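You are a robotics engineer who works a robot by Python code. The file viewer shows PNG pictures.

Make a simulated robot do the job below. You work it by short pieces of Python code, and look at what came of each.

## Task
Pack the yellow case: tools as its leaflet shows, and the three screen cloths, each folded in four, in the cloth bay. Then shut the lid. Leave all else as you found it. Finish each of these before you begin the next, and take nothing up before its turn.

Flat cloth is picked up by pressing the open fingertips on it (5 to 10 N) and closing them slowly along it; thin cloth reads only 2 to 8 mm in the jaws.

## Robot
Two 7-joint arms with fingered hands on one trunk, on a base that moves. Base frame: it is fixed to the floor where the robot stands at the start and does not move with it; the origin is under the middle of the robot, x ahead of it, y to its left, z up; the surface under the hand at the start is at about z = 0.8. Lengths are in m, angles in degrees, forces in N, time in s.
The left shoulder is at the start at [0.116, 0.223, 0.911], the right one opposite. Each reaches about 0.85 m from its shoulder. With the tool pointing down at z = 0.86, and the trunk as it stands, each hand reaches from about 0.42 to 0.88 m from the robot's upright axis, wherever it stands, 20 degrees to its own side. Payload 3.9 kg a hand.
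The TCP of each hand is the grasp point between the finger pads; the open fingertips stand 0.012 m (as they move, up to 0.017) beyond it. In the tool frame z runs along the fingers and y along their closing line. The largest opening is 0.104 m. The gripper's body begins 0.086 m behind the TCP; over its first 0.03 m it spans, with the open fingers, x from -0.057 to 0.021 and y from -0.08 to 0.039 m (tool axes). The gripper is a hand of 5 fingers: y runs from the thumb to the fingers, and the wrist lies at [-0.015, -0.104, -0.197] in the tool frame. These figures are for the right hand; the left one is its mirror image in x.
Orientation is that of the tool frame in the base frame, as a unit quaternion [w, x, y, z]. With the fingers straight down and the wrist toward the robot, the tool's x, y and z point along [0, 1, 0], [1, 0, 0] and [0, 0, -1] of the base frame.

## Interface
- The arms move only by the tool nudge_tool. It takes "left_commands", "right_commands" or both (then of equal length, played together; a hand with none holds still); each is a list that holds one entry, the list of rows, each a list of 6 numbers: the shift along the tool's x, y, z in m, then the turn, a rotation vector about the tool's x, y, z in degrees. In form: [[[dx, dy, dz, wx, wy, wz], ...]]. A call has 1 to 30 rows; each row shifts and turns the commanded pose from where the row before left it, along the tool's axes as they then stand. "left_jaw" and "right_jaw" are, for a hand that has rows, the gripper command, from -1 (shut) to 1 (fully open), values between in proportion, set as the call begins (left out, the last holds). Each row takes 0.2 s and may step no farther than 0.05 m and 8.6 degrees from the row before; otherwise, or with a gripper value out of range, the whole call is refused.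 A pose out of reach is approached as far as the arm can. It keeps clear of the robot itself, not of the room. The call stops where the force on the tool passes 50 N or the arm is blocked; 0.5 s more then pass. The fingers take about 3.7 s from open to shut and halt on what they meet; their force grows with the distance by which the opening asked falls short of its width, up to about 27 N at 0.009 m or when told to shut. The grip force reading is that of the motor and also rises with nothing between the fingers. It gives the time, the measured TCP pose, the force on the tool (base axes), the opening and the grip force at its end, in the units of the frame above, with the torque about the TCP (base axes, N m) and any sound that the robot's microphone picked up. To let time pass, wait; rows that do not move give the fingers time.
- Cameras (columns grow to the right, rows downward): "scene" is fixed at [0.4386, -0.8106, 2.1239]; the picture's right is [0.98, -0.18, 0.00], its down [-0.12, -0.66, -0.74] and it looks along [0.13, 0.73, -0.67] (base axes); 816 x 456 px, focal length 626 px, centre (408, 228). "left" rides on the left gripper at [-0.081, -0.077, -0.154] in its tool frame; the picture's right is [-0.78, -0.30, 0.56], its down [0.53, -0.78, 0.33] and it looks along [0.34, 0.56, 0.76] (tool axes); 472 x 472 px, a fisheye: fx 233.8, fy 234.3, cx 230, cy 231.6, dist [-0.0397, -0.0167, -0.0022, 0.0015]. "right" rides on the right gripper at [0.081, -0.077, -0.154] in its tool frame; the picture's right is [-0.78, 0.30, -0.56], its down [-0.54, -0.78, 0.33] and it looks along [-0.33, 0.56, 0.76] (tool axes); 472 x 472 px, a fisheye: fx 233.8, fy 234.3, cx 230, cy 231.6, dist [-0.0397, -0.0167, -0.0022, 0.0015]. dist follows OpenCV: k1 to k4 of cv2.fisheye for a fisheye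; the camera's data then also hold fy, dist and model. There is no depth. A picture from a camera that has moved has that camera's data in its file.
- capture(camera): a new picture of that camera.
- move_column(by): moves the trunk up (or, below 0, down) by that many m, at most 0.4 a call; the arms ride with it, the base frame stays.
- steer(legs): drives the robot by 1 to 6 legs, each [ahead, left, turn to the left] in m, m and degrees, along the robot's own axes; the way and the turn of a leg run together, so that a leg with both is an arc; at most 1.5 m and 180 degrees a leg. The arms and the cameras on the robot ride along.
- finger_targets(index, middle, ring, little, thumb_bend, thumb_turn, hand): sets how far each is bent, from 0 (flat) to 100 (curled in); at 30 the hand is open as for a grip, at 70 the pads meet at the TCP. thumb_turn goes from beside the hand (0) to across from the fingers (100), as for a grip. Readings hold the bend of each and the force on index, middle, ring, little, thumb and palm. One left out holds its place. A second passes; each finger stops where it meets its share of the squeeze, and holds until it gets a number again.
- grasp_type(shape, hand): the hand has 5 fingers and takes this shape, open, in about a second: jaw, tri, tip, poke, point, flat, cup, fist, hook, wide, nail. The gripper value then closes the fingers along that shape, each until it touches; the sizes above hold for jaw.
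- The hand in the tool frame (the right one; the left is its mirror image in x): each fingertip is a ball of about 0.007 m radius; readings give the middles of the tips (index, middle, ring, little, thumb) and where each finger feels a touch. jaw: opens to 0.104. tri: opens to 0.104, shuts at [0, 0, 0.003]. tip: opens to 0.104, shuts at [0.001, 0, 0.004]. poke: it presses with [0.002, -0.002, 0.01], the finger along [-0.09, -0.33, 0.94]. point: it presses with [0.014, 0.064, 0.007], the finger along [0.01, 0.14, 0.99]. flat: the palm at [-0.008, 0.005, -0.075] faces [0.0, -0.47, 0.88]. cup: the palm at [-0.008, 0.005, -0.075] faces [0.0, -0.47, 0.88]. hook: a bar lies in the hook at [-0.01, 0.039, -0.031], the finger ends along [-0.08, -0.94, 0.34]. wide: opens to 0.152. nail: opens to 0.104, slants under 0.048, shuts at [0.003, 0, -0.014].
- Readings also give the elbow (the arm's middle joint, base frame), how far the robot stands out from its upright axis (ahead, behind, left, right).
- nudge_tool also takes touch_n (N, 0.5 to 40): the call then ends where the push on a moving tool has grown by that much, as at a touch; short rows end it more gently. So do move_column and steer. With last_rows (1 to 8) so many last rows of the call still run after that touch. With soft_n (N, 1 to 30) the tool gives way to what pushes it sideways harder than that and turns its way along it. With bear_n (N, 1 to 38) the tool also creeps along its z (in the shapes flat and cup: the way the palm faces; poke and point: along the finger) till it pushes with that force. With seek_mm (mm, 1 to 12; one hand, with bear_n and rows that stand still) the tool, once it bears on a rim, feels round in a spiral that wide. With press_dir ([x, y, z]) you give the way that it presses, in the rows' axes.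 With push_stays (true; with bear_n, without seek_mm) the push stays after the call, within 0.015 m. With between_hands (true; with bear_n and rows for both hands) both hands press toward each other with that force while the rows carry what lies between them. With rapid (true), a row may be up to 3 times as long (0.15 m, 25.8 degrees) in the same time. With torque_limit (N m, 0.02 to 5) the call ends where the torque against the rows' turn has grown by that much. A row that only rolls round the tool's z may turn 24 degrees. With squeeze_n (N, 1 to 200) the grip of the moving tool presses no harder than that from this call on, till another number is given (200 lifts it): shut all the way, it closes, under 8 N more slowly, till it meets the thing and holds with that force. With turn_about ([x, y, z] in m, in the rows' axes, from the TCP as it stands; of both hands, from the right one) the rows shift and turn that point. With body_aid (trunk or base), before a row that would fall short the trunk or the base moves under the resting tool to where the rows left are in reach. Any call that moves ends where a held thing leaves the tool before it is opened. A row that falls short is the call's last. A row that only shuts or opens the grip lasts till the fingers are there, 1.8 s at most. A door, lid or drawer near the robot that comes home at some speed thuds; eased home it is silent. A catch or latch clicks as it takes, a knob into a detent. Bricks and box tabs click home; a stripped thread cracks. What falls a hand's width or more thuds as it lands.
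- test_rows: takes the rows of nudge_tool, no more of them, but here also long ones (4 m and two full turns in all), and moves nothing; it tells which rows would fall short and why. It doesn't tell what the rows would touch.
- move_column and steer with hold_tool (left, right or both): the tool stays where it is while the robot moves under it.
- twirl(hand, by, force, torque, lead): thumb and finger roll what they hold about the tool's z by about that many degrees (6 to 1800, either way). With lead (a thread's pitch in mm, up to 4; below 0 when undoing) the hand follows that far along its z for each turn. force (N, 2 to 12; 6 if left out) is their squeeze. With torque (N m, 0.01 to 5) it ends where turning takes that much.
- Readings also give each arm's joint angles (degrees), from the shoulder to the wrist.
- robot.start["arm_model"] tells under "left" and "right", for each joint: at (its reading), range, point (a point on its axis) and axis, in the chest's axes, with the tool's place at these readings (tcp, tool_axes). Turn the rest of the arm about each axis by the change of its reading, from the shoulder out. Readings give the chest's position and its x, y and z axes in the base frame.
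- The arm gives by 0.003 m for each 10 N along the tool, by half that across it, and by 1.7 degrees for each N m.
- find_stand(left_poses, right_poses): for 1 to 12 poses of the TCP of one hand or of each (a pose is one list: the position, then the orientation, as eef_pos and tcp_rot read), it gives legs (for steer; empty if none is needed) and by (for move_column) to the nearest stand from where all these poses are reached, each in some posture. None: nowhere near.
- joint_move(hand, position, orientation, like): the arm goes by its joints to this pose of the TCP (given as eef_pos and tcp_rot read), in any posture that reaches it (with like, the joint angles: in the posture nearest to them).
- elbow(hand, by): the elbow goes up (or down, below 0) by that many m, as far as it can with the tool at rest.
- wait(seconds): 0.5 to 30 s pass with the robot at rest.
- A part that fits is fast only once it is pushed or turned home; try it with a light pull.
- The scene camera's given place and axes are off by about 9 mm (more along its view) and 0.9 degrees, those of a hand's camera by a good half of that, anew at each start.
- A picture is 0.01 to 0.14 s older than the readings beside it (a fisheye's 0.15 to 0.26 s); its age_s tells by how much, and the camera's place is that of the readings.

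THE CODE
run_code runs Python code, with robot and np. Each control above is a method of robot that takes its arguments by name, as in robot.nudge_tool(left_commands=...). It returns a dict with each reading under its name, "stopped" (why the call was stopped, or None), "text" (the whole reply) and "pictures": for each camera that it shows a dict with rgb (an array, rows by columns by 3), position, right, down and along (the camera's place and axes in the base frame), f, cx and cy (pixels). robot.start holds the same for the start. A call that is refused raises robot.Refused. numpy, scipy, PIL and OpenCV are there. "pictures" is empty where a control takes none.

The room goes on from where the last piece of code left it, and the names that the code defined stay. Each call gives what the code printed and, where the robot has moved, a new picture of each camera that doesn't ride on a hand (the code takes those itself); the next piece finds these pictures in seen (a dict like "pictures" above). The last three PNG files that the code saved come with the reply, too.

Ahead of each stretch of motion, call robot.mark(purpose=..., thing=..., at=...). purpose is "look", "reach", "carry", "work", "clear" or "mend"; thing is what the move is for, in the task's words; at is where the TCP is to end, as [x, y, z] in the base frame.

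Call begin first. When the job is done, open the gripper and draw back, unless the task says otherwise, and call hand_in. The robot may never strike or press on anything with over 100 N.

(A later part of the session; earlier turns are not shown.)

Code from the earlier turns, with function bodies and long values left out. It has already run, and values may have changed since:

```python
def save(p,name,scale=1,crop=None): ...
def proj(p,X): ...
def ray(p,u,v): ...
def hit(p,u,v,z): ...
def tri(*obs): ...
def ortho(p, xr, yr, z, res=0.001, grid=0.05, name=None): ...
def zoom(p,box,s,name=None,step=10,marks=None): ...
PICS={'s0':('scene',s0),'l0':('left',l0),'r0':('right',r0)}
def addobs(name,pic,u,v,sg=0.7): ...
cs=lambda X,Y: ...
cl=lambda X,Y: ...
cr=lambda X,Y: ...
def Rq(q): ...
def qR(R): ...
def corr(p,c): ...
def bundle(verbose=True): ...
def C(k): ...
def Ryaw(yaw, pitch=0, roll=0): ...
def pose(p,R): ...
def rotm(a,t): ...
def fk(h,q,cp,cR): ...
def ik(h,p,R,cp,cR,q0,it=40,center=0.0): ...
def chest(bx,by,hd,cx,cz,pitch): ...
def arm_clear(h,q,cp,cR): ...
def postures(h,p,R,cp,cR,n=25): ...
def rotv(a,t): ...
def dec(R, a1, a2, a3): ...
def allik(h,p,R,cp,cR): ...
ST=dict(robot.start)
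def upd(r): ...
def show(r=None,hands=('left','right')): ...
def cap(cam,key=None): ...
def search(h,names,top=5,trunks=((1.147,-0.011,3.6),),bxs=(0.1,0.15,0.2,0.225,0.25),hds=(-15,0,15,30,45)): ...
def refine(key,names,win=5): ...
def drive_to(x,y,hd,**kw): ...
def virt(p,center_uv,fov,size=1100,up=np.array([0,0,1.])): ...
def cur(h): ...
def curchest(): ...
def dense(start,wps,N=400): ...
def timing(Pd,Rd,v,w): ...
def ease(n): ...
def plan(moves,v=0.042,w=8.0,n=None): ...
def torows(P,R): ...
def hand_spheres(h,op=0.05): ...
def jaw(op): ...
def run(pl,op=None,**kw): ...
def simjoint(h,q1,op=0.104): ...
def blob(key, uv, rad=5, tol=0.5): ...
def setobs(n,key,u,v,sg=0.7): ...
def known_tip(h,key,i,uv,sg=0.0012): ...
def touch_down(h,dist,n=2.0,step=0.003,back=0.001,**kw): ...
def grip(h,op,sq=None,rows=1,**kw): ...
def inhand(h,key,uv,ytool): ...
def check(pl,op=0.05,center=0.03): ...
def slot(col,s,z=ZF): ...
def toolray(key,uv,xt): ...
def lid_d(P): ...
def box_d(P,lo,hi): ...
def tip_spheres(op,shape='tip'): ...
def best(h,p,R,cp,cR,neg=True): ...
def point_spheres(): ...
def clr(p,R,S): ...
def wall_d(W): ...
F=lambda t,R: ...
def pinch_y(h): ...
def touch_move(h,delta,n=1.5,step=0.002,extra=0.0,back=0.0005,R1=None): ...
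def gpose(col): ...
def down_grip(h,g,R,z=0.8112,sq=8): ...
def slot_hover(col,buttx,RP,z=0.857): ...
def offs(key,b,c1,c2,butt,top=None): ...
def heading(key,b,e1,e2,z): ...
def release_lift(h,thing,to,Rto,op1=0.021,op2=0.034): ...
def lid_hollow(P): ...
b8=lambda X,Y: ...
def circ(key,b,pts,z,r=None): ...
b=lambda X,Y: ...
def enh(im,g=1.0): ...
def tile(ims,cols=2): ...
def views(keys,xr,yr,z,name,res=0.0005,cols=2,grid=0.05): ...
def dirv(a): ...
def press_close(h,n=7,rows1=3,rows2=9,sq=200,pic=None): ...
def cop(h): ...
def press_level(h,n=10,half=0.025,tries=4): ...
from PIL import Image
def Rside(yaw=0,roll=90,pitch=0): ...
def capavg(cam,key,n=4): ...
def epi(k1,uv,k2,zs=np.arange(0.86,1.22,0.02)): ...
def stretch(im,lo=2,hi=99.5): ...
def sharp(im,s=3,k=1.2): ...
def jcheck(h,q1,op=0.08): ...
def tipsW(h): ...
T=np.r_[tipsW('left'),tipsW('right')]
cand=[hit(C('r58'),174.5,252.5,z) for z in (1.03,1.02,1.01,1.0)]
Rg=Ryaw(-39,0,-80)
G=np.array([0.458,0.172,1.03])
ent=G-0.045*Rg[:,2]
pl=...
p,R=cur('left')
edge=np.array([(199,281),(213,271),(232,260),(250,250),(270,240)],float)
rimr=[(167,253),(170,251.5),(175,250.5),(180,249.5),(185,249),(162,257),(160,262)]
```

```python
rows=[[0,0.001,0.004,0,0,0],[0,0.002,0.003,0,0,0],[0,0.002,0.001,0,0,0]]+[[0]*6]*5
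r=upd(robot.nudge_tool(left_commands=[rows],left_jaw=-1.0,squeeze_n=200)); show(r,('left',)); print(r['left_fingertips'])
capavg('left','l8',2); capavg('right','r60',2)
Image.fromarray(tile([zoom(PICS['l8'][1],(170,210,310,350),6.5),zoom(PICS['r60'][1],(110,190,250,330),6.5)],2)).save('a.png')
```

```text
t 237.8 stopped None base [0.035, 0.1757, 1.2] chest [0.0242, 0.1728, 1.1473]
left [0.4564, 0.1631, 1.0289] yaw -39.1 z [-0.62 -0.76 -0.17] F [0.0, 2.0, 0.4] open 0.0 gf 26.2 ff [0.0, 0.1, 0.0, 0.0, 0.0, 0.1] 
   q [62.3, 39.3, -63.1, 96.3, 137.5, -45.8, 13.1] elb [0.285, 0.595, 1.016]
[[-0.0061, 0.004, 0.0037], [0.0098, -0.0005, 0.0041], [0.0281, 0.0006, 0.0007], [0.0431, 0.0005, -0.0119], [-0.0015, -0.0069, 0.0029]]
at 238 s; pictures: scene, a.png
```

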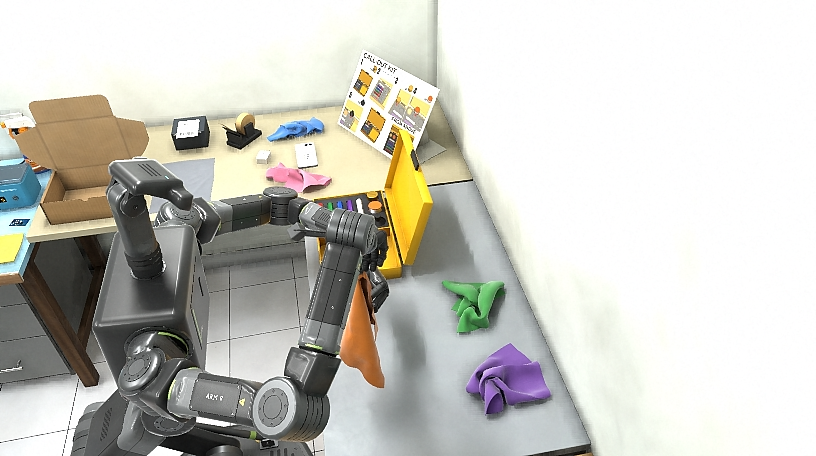

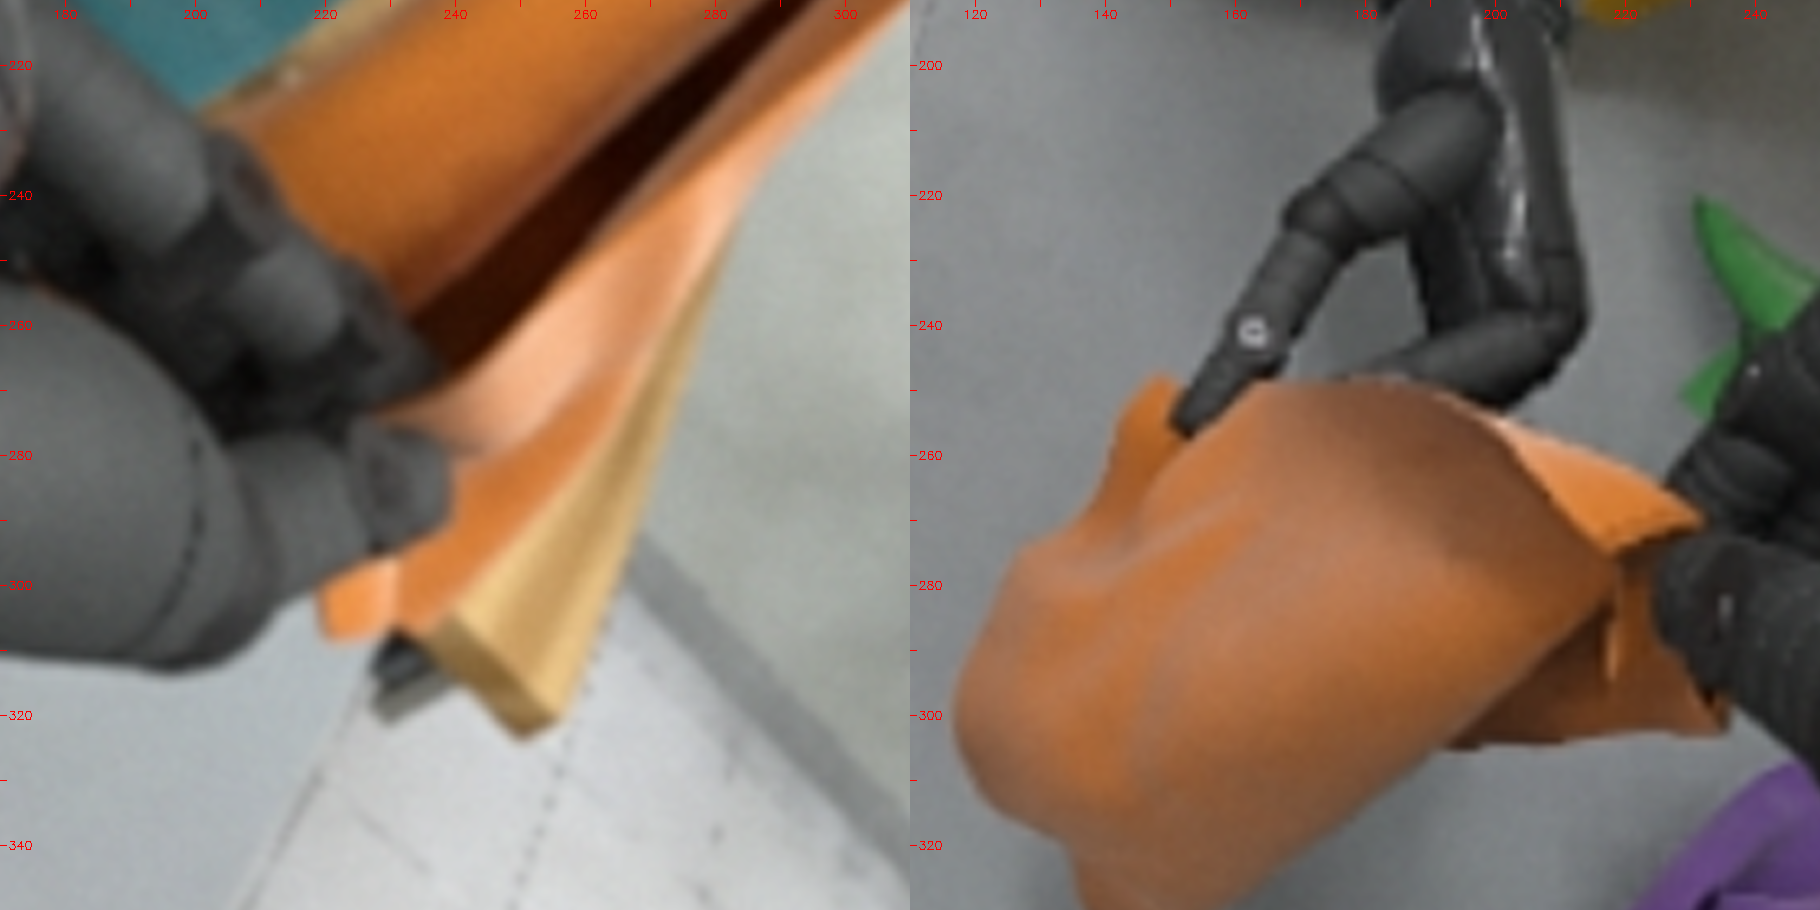

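```python
pl=plan({'right':[([0.43,0.06,1.13],Ryaw(80))],'left':[([0.45,0.225,1.065],Ryaw(-25,0,-45)),([0.43,0.26,1.13],Ryaw(-8,0,-8))]},v=0.025,w=6)
d=np.linalg.norm(pl['left'][0]-pl['right'][0],axis=1); print(d.round(3))
if check(pl,0.0):
    robot.mark(purpose='work',thing='orange screen cloth',at=[0.43,0.26,1.13])
    r=run(pl); show(r)
    capavg('left','l9',2); capavg('right','r61',2); cap('scene','s11')
    Image.fromarray(tile([zoom(PICS[k][1],(0,0,472,472),2,step=0) for k in ['l9','r61']],2)).save('a.png')
    zoom(PICS['s11'][1],(280,200,440,420),5,'b.png')
```

```text
[0.202 0.199 0.195 0.191 0.188 0.186 0.184 0.183 0.183 0.183 0.185 0.187
 0.19  0.194 0.198 0.2  ]
right rows 15 ok True jmargin 28 arm-lid 0.497 hand-lid 0.412 (row 0) zmin 1.118 wall 0.415 elbz 1.18 q [100.0, 48.0, -63.0, 107.0, 114.0, -83.0, -13.0] elb [ 0.3  -0.28  1.18]
left rows 15 ok True jmargin 20 arm-lid 0.134 hand-lid 0.134 (row 0) zmin 0.977 wall 0.401 elbz 1.01 q [114.0, 42.0, -74.0, 123.0, 85.0, -89.0, 77.0] elb [0.29 0.6  1.24]
test: every row is in reach
t 243.6 stopped None base [0.035, 0.1757, 1.2] chest [0.0233, 0.1724, 1.1481]
left [0.4301, 0.2597, 1.1299] yaw -8.3 z [-0.02 -0.13 -0.99] F [0.1, 0.2, -0.6] open 0.0 gf 27.3 ff [0.0, 0.0, 0.1, 0.0, 0.1, 0.0] 
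   q [120.2, 42.6, -82.6, 123.1, 86.8, -83.0, 76.7] elb [0.28, 0.608, 1.263]
right [0.4297, 0.0601, 1.1304] yaw 80.0 z [-0. -0. -1.] F [0.1, -0.2, 0.0] open 0.0026 gf 26.1 ff [0.0, 0.0, 0.0, 0.1, 0.0, 0.1] 
   q [102.7, 49.0, -66.9, 108.0, 115.4, -80.6, -13.3] elb [0.296, -0.28, 1.191]
at 244 s; pictures: scene, a.png, b.png
```

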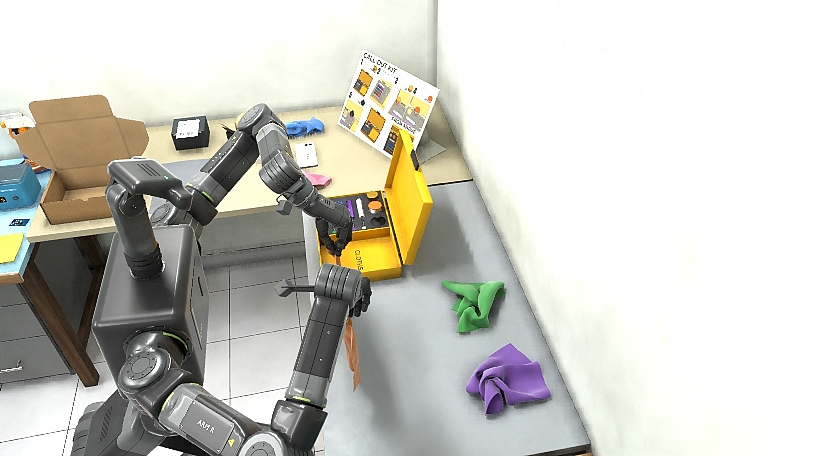

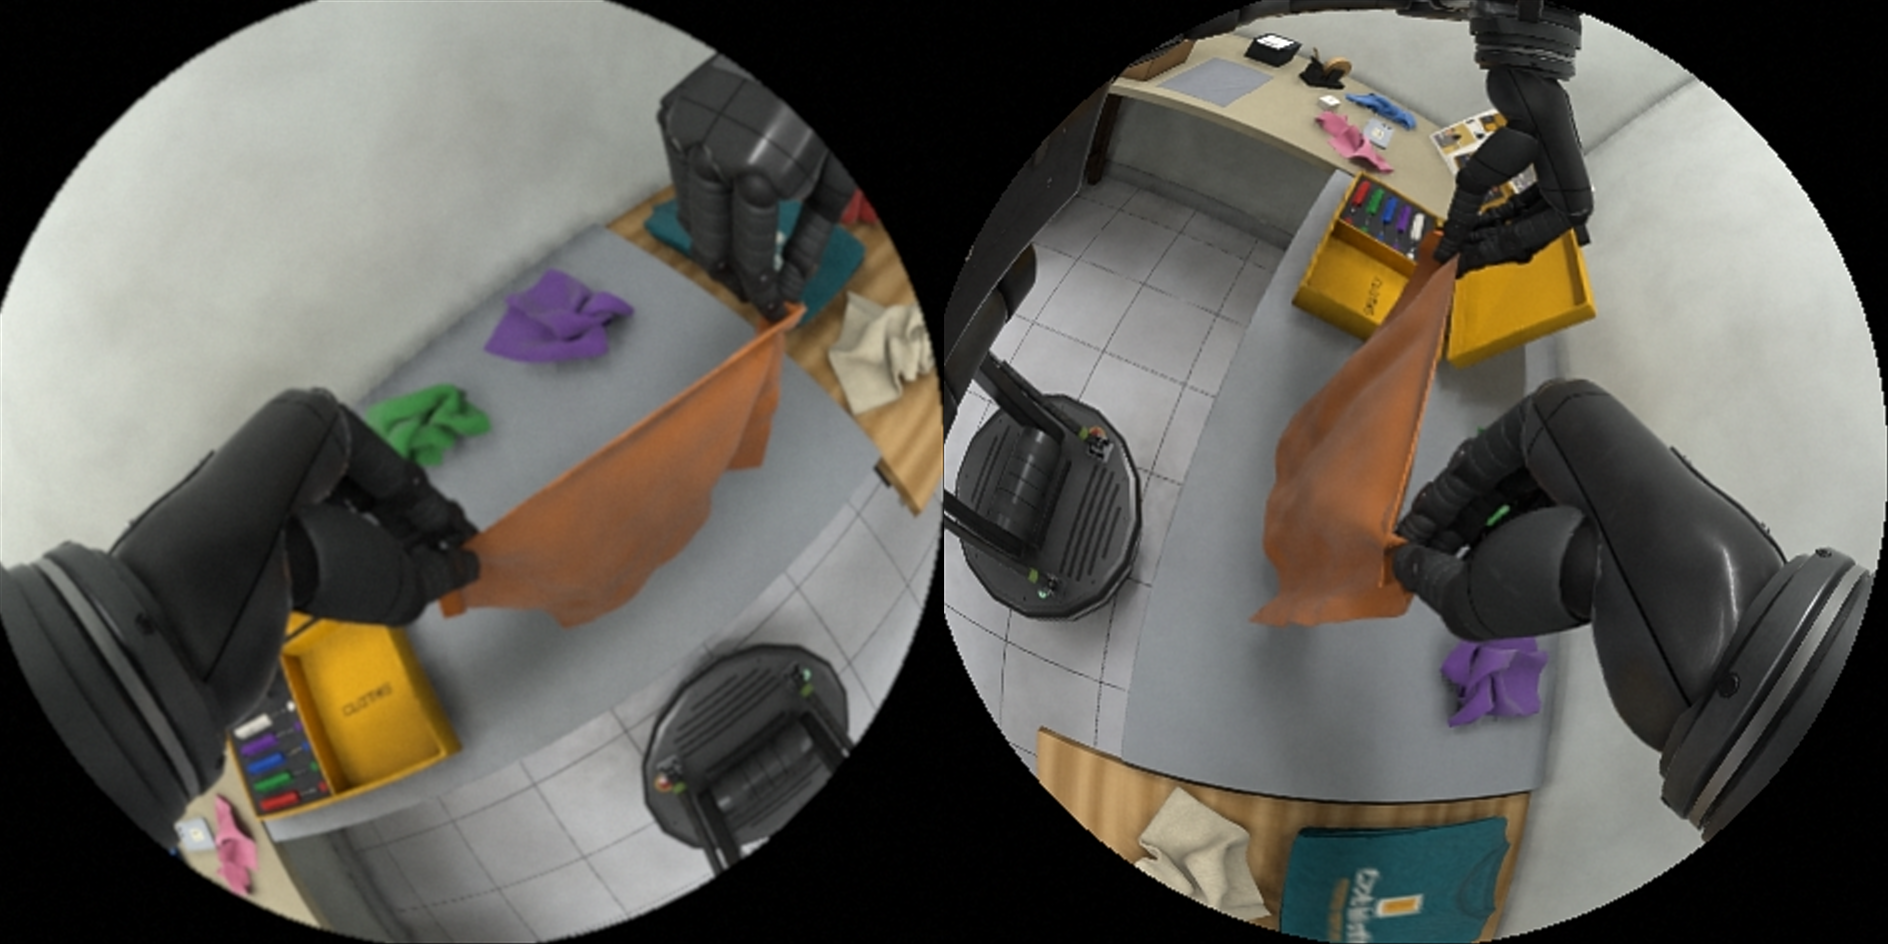

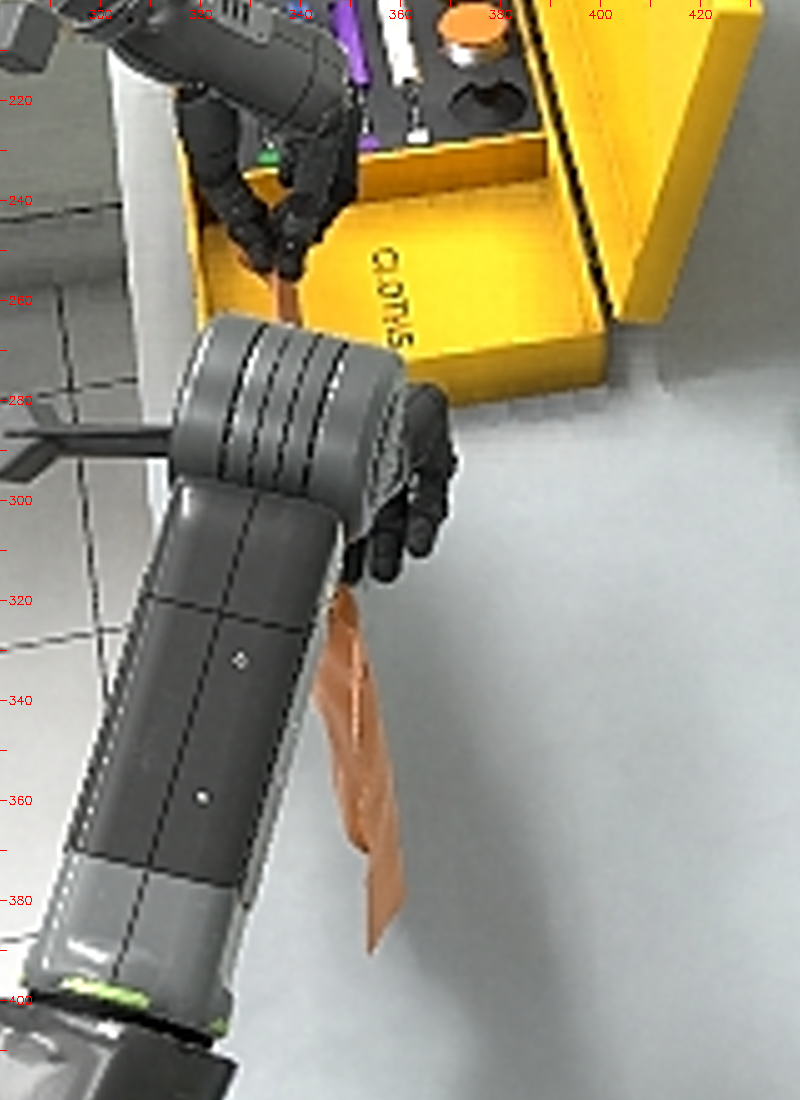

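```python
print(tri((C('l9'),380.5,233),(C('r61'),153.5,310),(C('s11'),354,391)))
for z in (0.90,0.88,0.86,0.84): 
    X=hit(C('l9'),283.5,313.5,z); print(X.round(3),proj(C('r61'),X).round())
Image.fromarray(tile([zoom(PICS['l9'][1],(205,135,415,330),4.4),zoom(PICS['r61'][1],(130,100,290,330),4)],2)).save('a.png')
```

```text
(array([0.4327648 , 0.04061939, 0.8914508 ]), [0.0012292697012072646, 0.0016204787165177887, 0.0017227544955661122])
[0.425 0.27  0.9  ] [183. 197.]
[0.429 0.273 0.88 ] [181. 200.]
[0.433 0.276 0.86 ] [180. 204.]
[0.438 0.279 0.84 ] [178. 207.]
at 244 s; pictures: a.png
```

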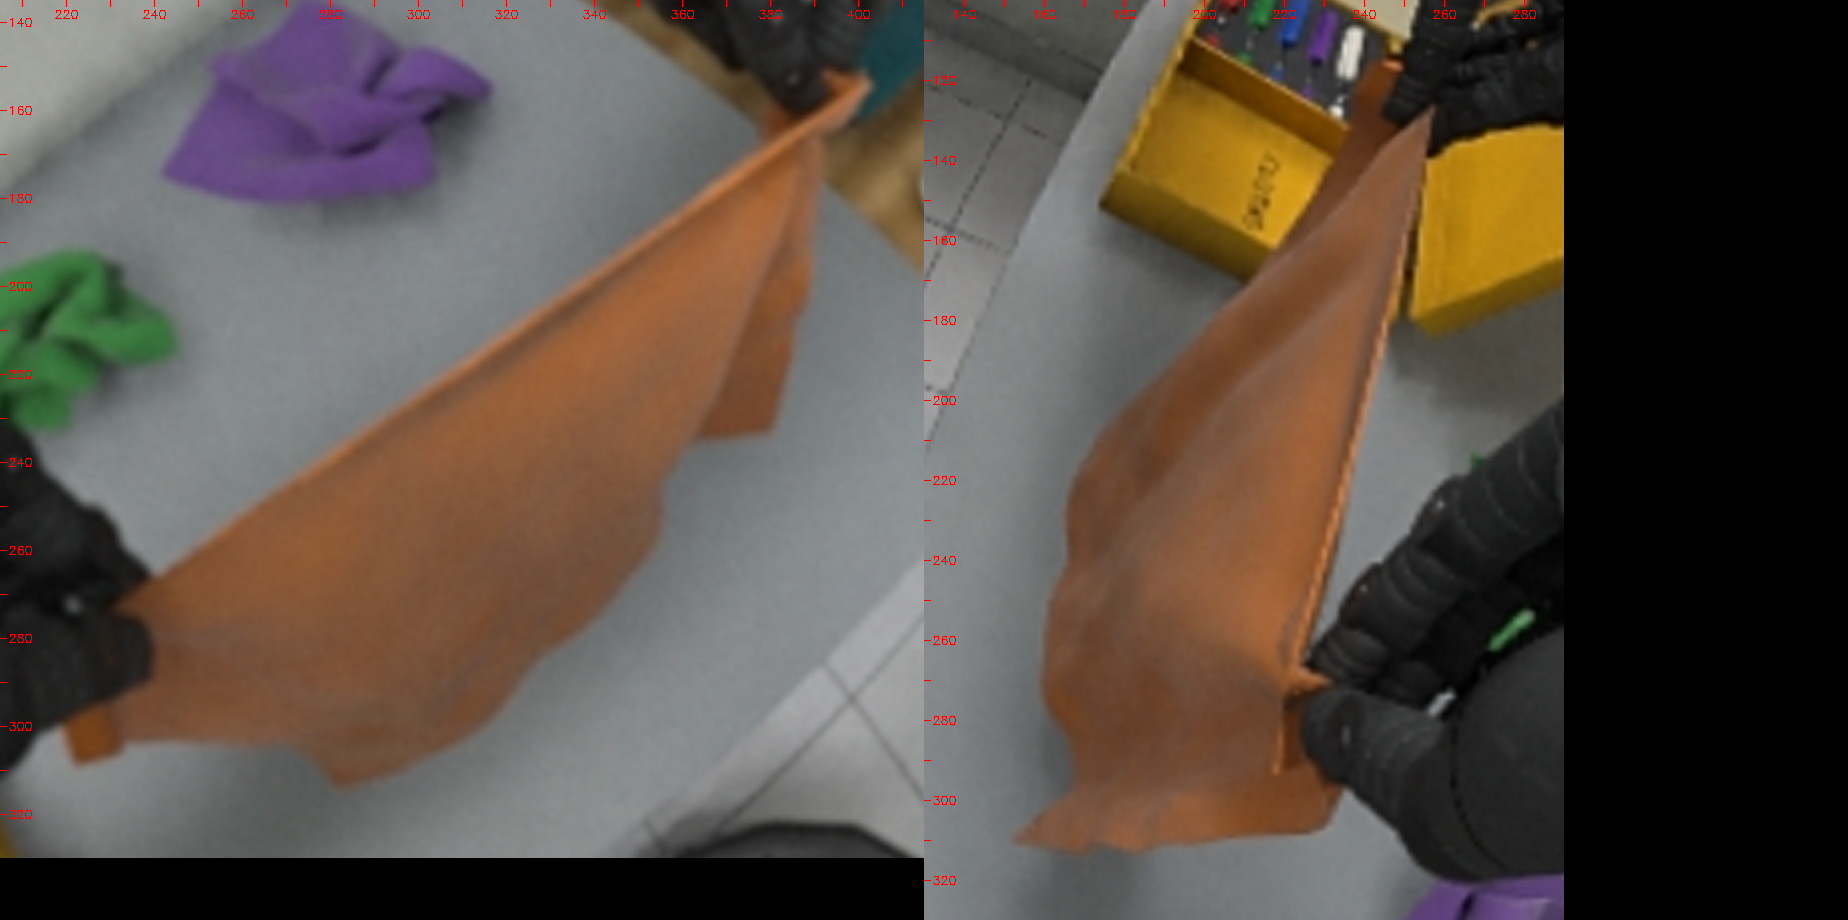

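```python
W=[(0.395,1.075),(0.41,1.03),(0.48,0.965),(0.55,0.92),(0.60,0.90)]
mv={'right':[([x,0.061,z],Ryaw(80)) for x,z in W],'left':[([x,0.259,z],Ryaw(-8,0,-8)) for x,z in W]}
pl=plan(mv,v=0.02)
if check(pl,0.0):
    robot.mark(purpose='work',thing='orange screen cloth',at=[0.60,0.061,0.90])
    r=run(pl); show(r)
    capavg('left','l10',2); capavg('right','r62',2); cap('scene','s12')
    views(['s12','r62','l10'],(0.33,0.68),(-0.02,0.34),0.802,'a.png',res=0.0006,cols=3)
    Image.fromarray(tile([zoom(PICS[k][1],(0,0,472,472),2,step=0) for k in ['l10','r62']],2)).save('b.png')
```

```text
right rows 19 ok True jmargin 24 arm-lid 0.417 hand-lid 0.361 (row 19) zmin 0.888 wall 0.288 elbz 1.08 q [78.0, 33.0, -71.0, 72.0, 101.0, -69.0, -47.0] elb [ 0.34 -0.21  1.08]
left rows 19 ok True jmargin 8 arm-lid 0.155 hand-lid 0.140 (row 19) zmin 0.887 wall 0.301 elbz 1.12 q [88.0, 34.0, -92.0, 96.0, 57.0, -59.0, 64.0] elb [0.33 0.57 1.12]
test: every row is in reach
t 249.3 stopped None base [0.035, 0.1757, 1.2] chest [0.025, 0.1727, 1.1466]
left [0.6, 0.2584, 0.9002] yaw -7.9 z [-0.02 -0.14 -0.99] F [-0.2, 0.3, -0.5] open 0.0 gf 27.2 ff [0.0, 0.0, 0.0, 0.0, 0.1, 0.1] 
   q [94.3, 33.5, -99.9, 95.9, 59.1, -54.8, 68.1] elb [0.338, 0.567, 1.145]
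right [0.601, 0.062, 0.9022] yaw 80.1 z [ 0.01  0.   -1.  ] F [-0.1, -0.3, 0.0] open 0.0026 gf 26.8 ff [0.0, 0.0, 0.0, 0.0, 0.0, 0.1] 
   q [81.3, 34.9, -76.8, 73.4, 104.6, -65.6, -47.1] elb [0.345, -0.215, 1.09]
at 250 s; pictures: scene, a.png, b.png
```

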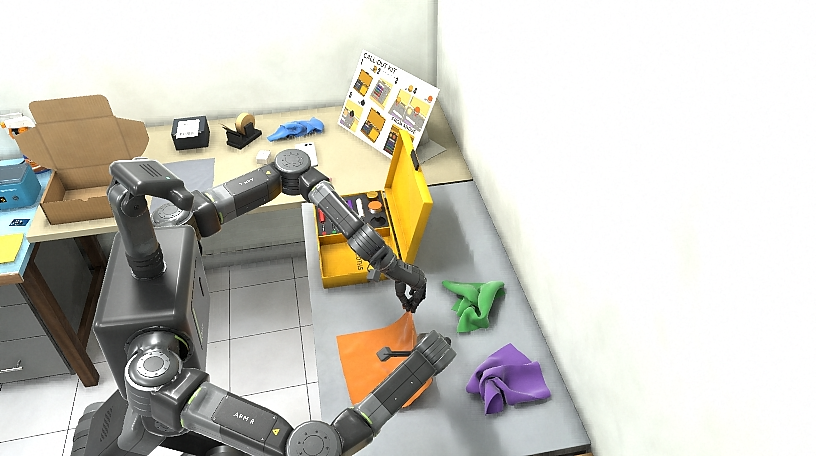

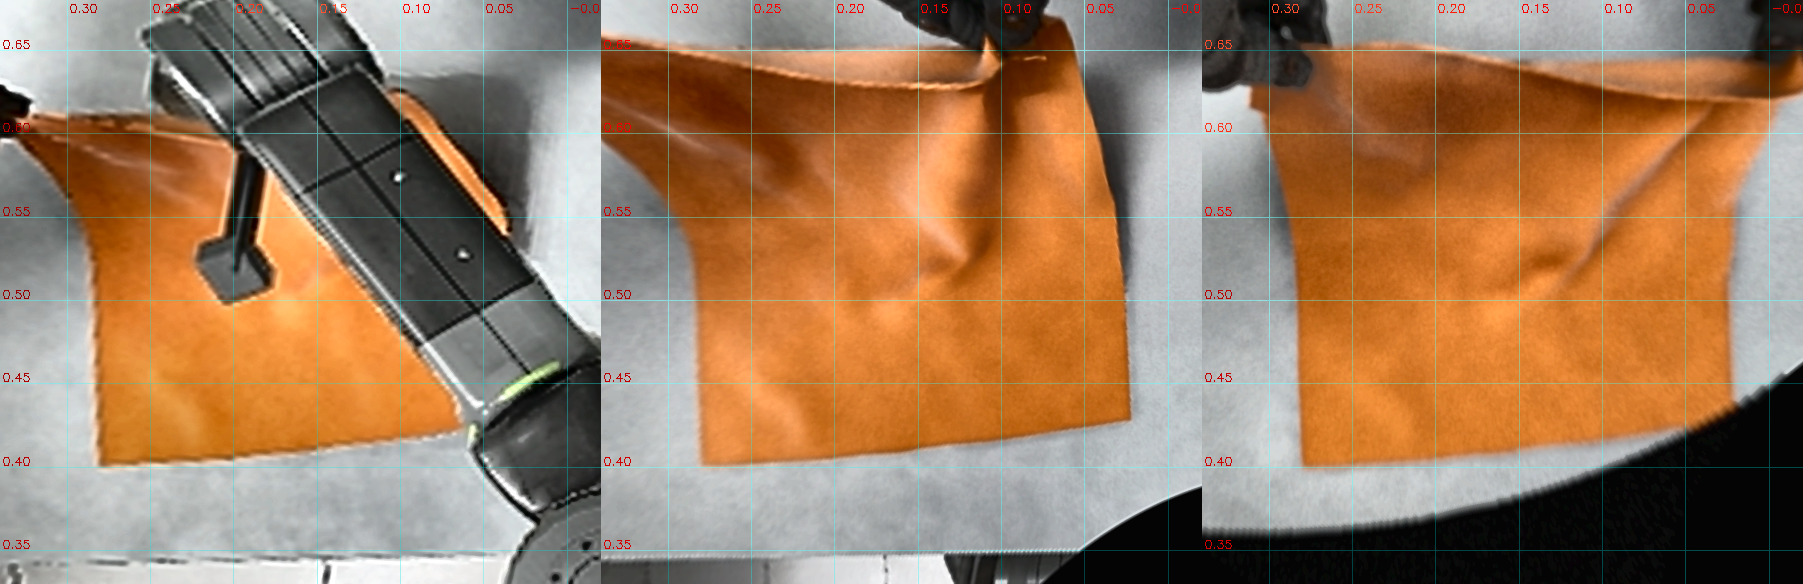

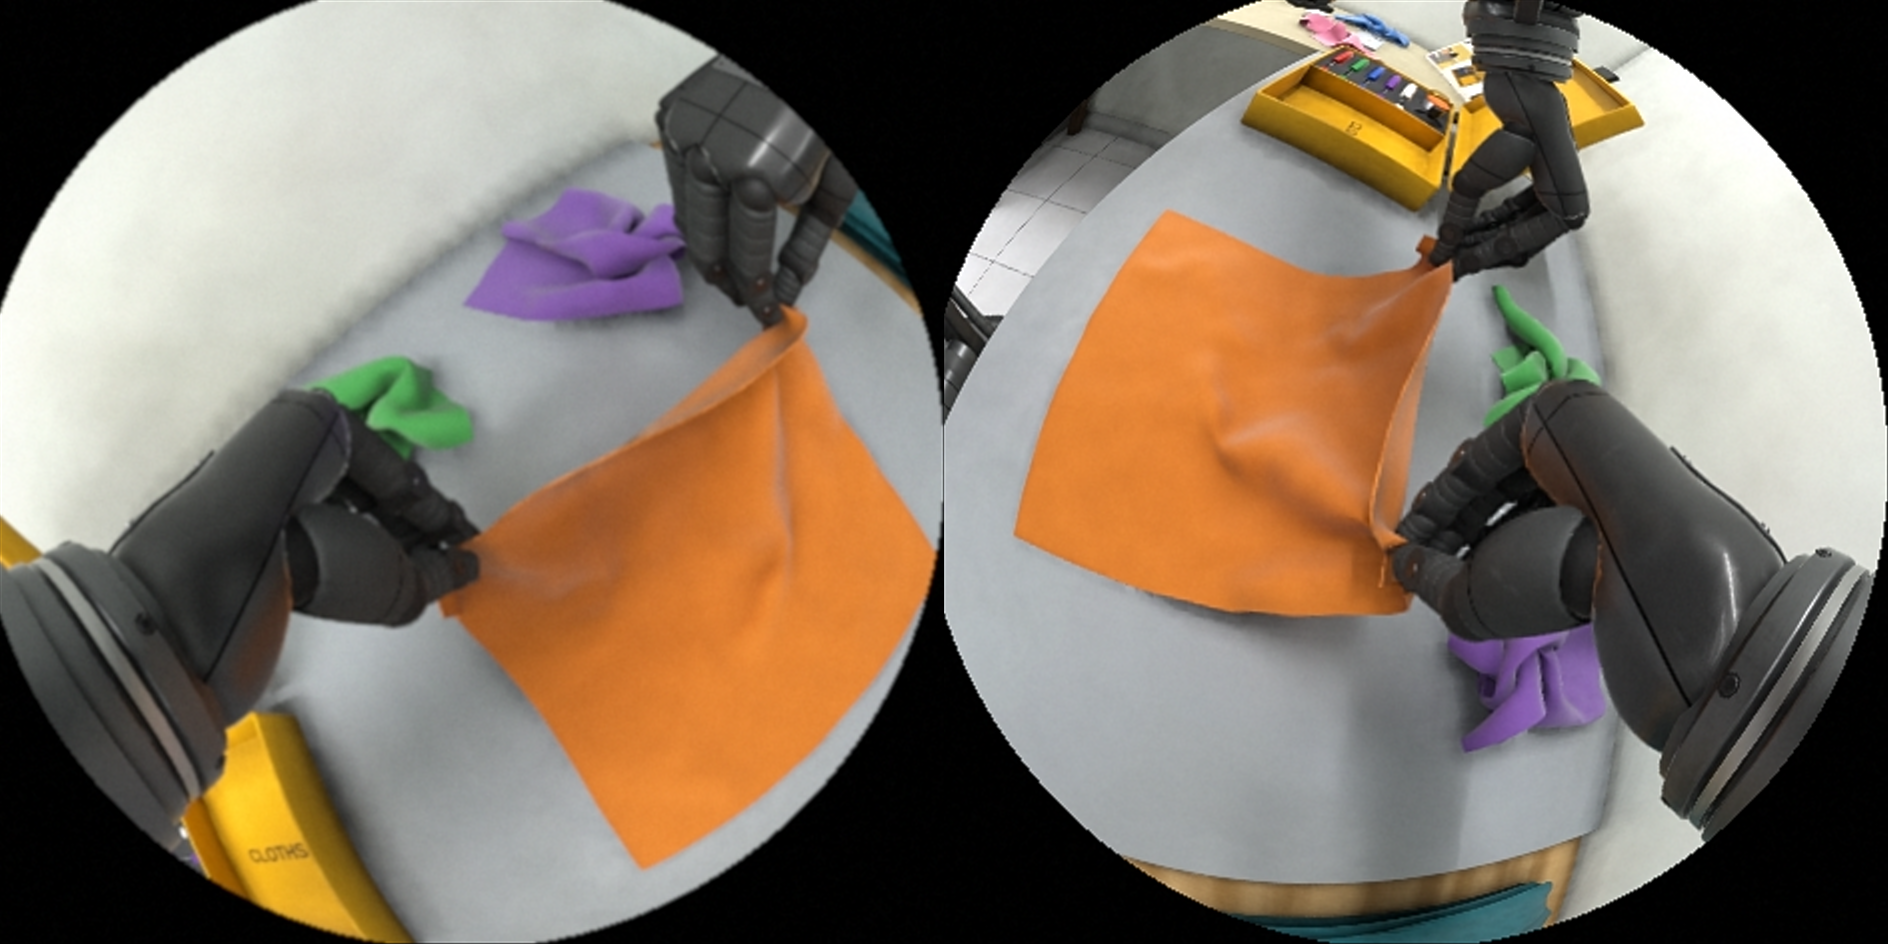

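```python
WL=[(0.525,0.903),(0.465,0.868),(0.43,0.83)]; WR=[(0.535,0.90),(0.478,0.866),(0.445,0.83)]
mv={'right':[([x,0.060,z],Ryaw(83)) for x,z in WR],'left':[([x,0.257,z],Ryaw(-6,-12*(i+1)/3,-6)) for i,(x,z) in enumerate(WL)]}
pl=plan(mv,v=0.018)
if check(pl,0.0):
    robot.mark(purpose='work',thing='orange screen cloth',at=[0.445,0.06,0.83])
    r=run(pl); show(r)
    capavg('left','l11',2); capavg('right','r63',2); cap('scene','s13')
    views(['s13','r63','l11'],(0.33,0.62),(-0.02,0.34),0.805,'a.png',res=0.0006,cols=3)
    Image.fromarray(tile([zoom(PICS[k][1],(0,0,472,472),2,step=0) for k in ['l11','r63']],2)).save('b.png')
```

```text
right rows 13 ok True jmargin 35 arm-lid 0.416 hand-lid 0.360 (row 0) zmin 0.818 wall 0.288 elbz 1.05 q [66.0, 51.0, -76.0, 109.0, 90.0, -55.0, -32.0] elb [ 0.27 -0.29  1.05]
left rows 13 ok True jmargin 11 arm-lid 0.155 hand-lid 0.140 (row 0) zmin 0.817 wall 0.301 elbz 1.04 q [71.0, 42.0, -101.0, 133.0, 11.0, -80.0, 98.0] elb [0.29 0.6  1.04]
test: every row is in reach
t 252.7 stopped None base [0.035, 0.1757, 1.2] chest [0.0235, 0.1724, 1.1472]
left [0.4298, 0.2561, 0.8294] yaw -5.0 z [ 0.2  -0.13 -0.97] F [-0.3, 0.6, -0.6] open 0.0 gf 26.9 ff [0.1, 0.0, 0.0, 0.0, 0.0, 0.0] 
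   q [78.8, 40.3, -109.2, 132.9, 10.9, -78.1, 104.5] elb [0.306, 0.599, 1.073]
right [0.4447, 0.0599, 0.8295] yaw 82.7 z [-0.  0. -1.] F [0.1, -0.2, 0.2] open 0.0026 gf 27.0 ff [0.1, 0.1, 0.0, 0.0, 0.1, 0.0] 
   q [71.3, 52.2, -83.7, 109.5, 92.0, -50.8, -31.6] elb [0.273, -0.292, 1.066]
at 253 s; pictures: scene, a.png, b.png
```

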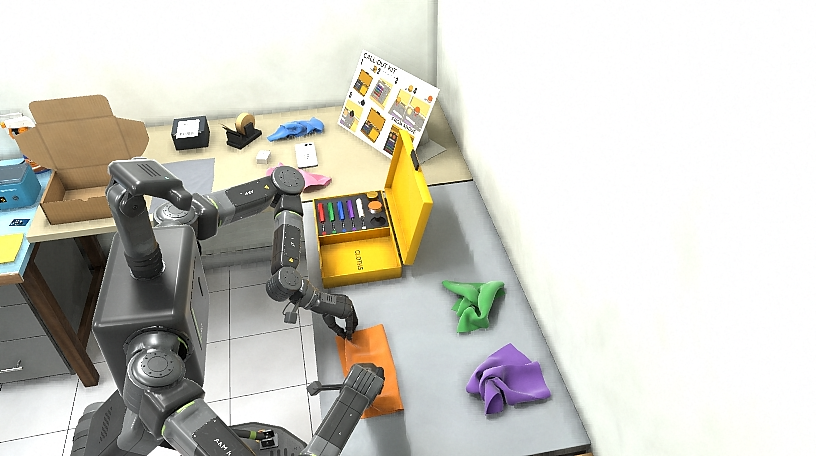

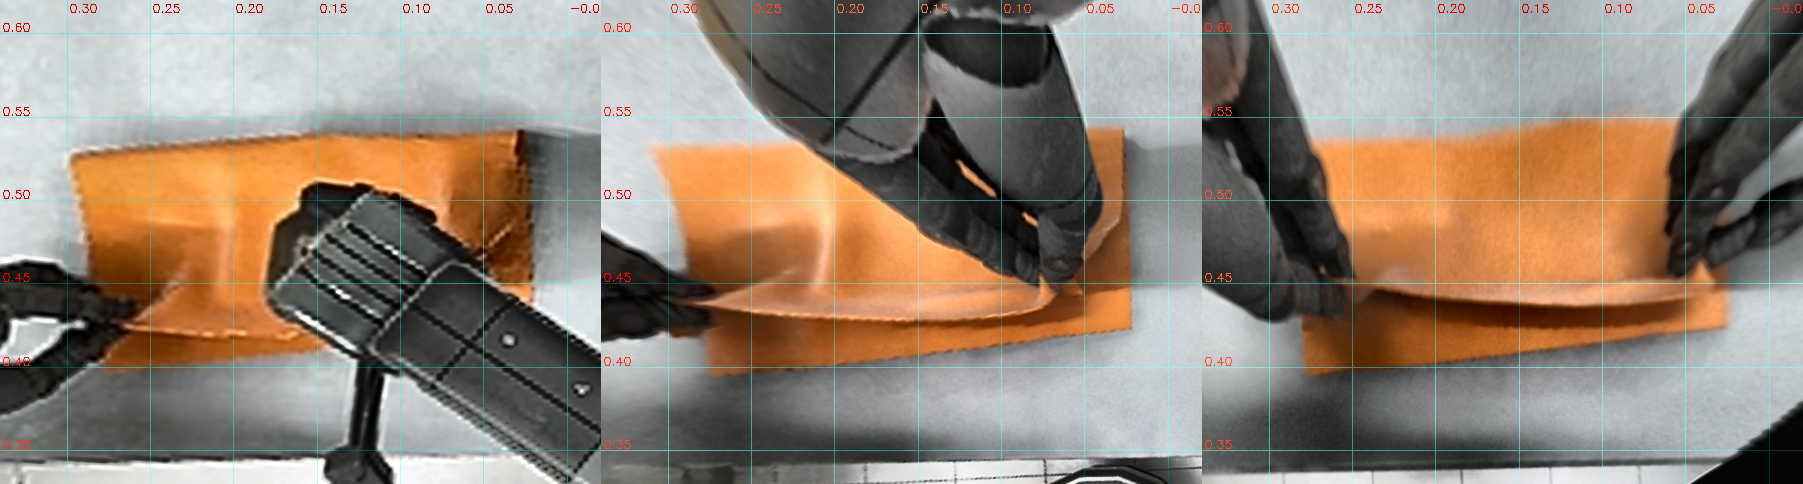

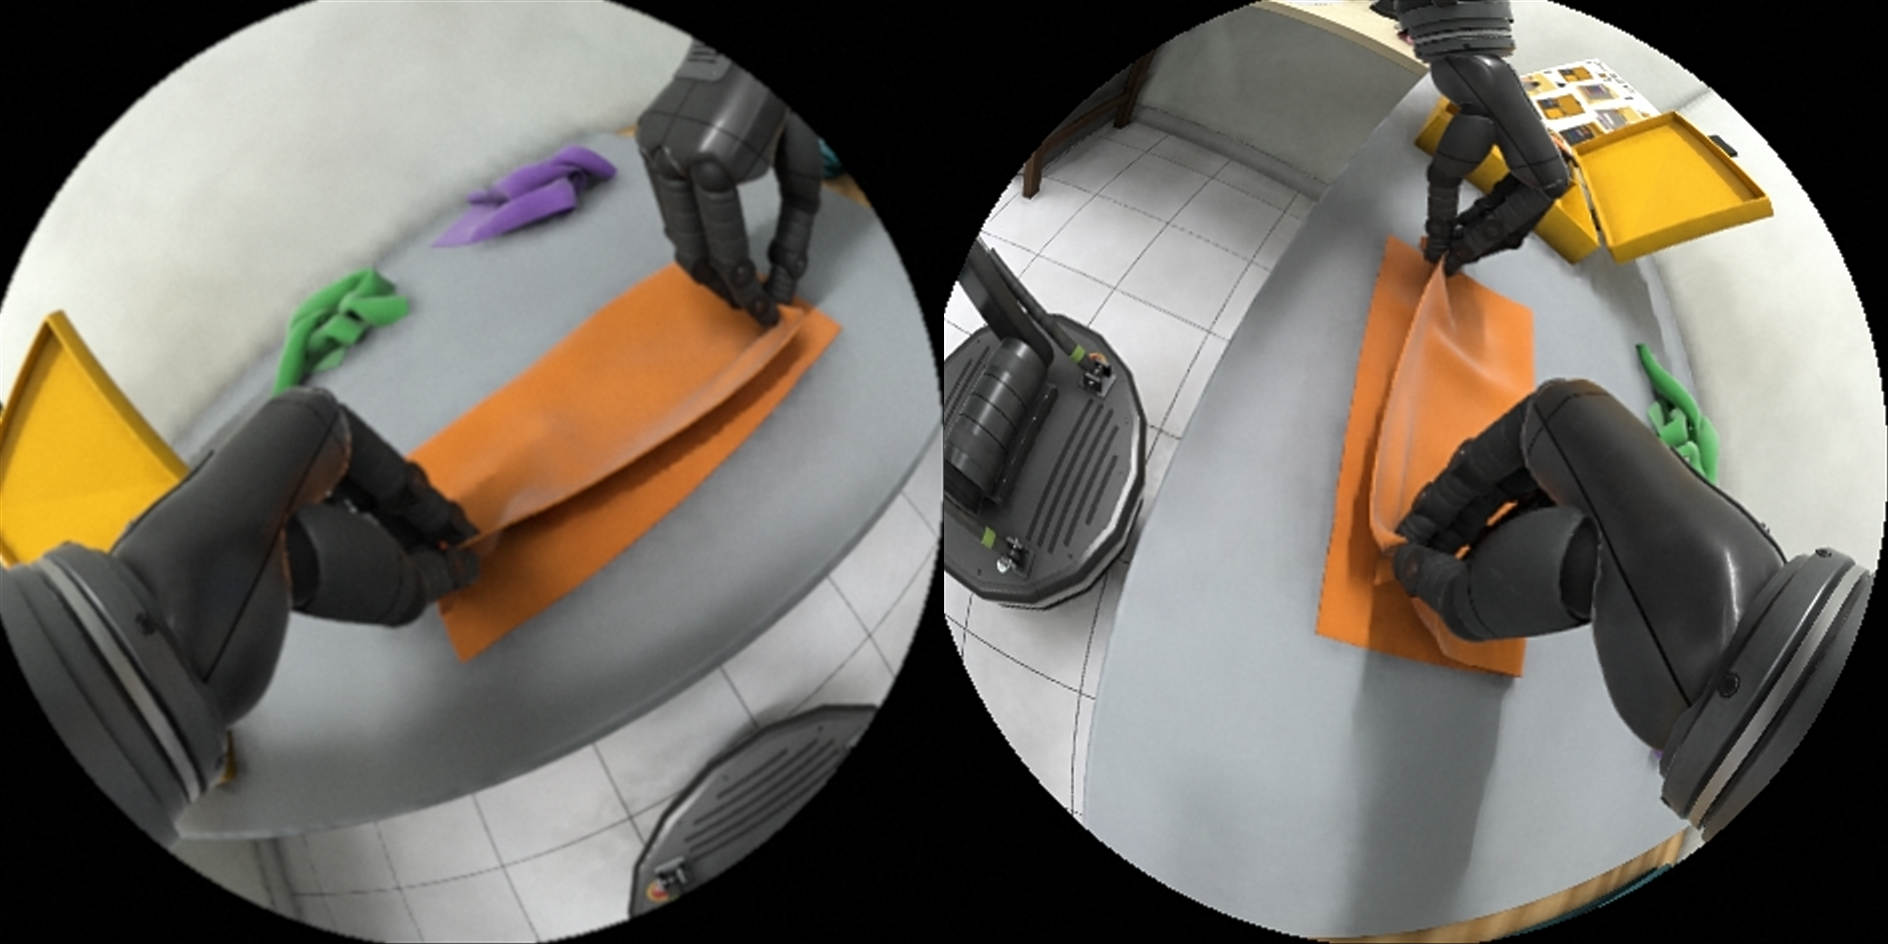

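```python
Image.fromarray(tile([sharp(zoom(PICS['r63'][1],(175,240,305,350),7),4,0.8),sharp(zoom(PICS['l11'][1],(345,110,435,200),8.5),5,0.8)],2)).save('a.png')
Image.fromarray(tile([sharp(zoom(PICS['r63'][1],(205,100,305,200),8),4,0.8),sharp(zoom(PICS['s13'][1],(330,315,415,425),7.5),4,0.5)],2)).save('b.png')
```

```text
at 253 s; pictures: a.png, b.png
```

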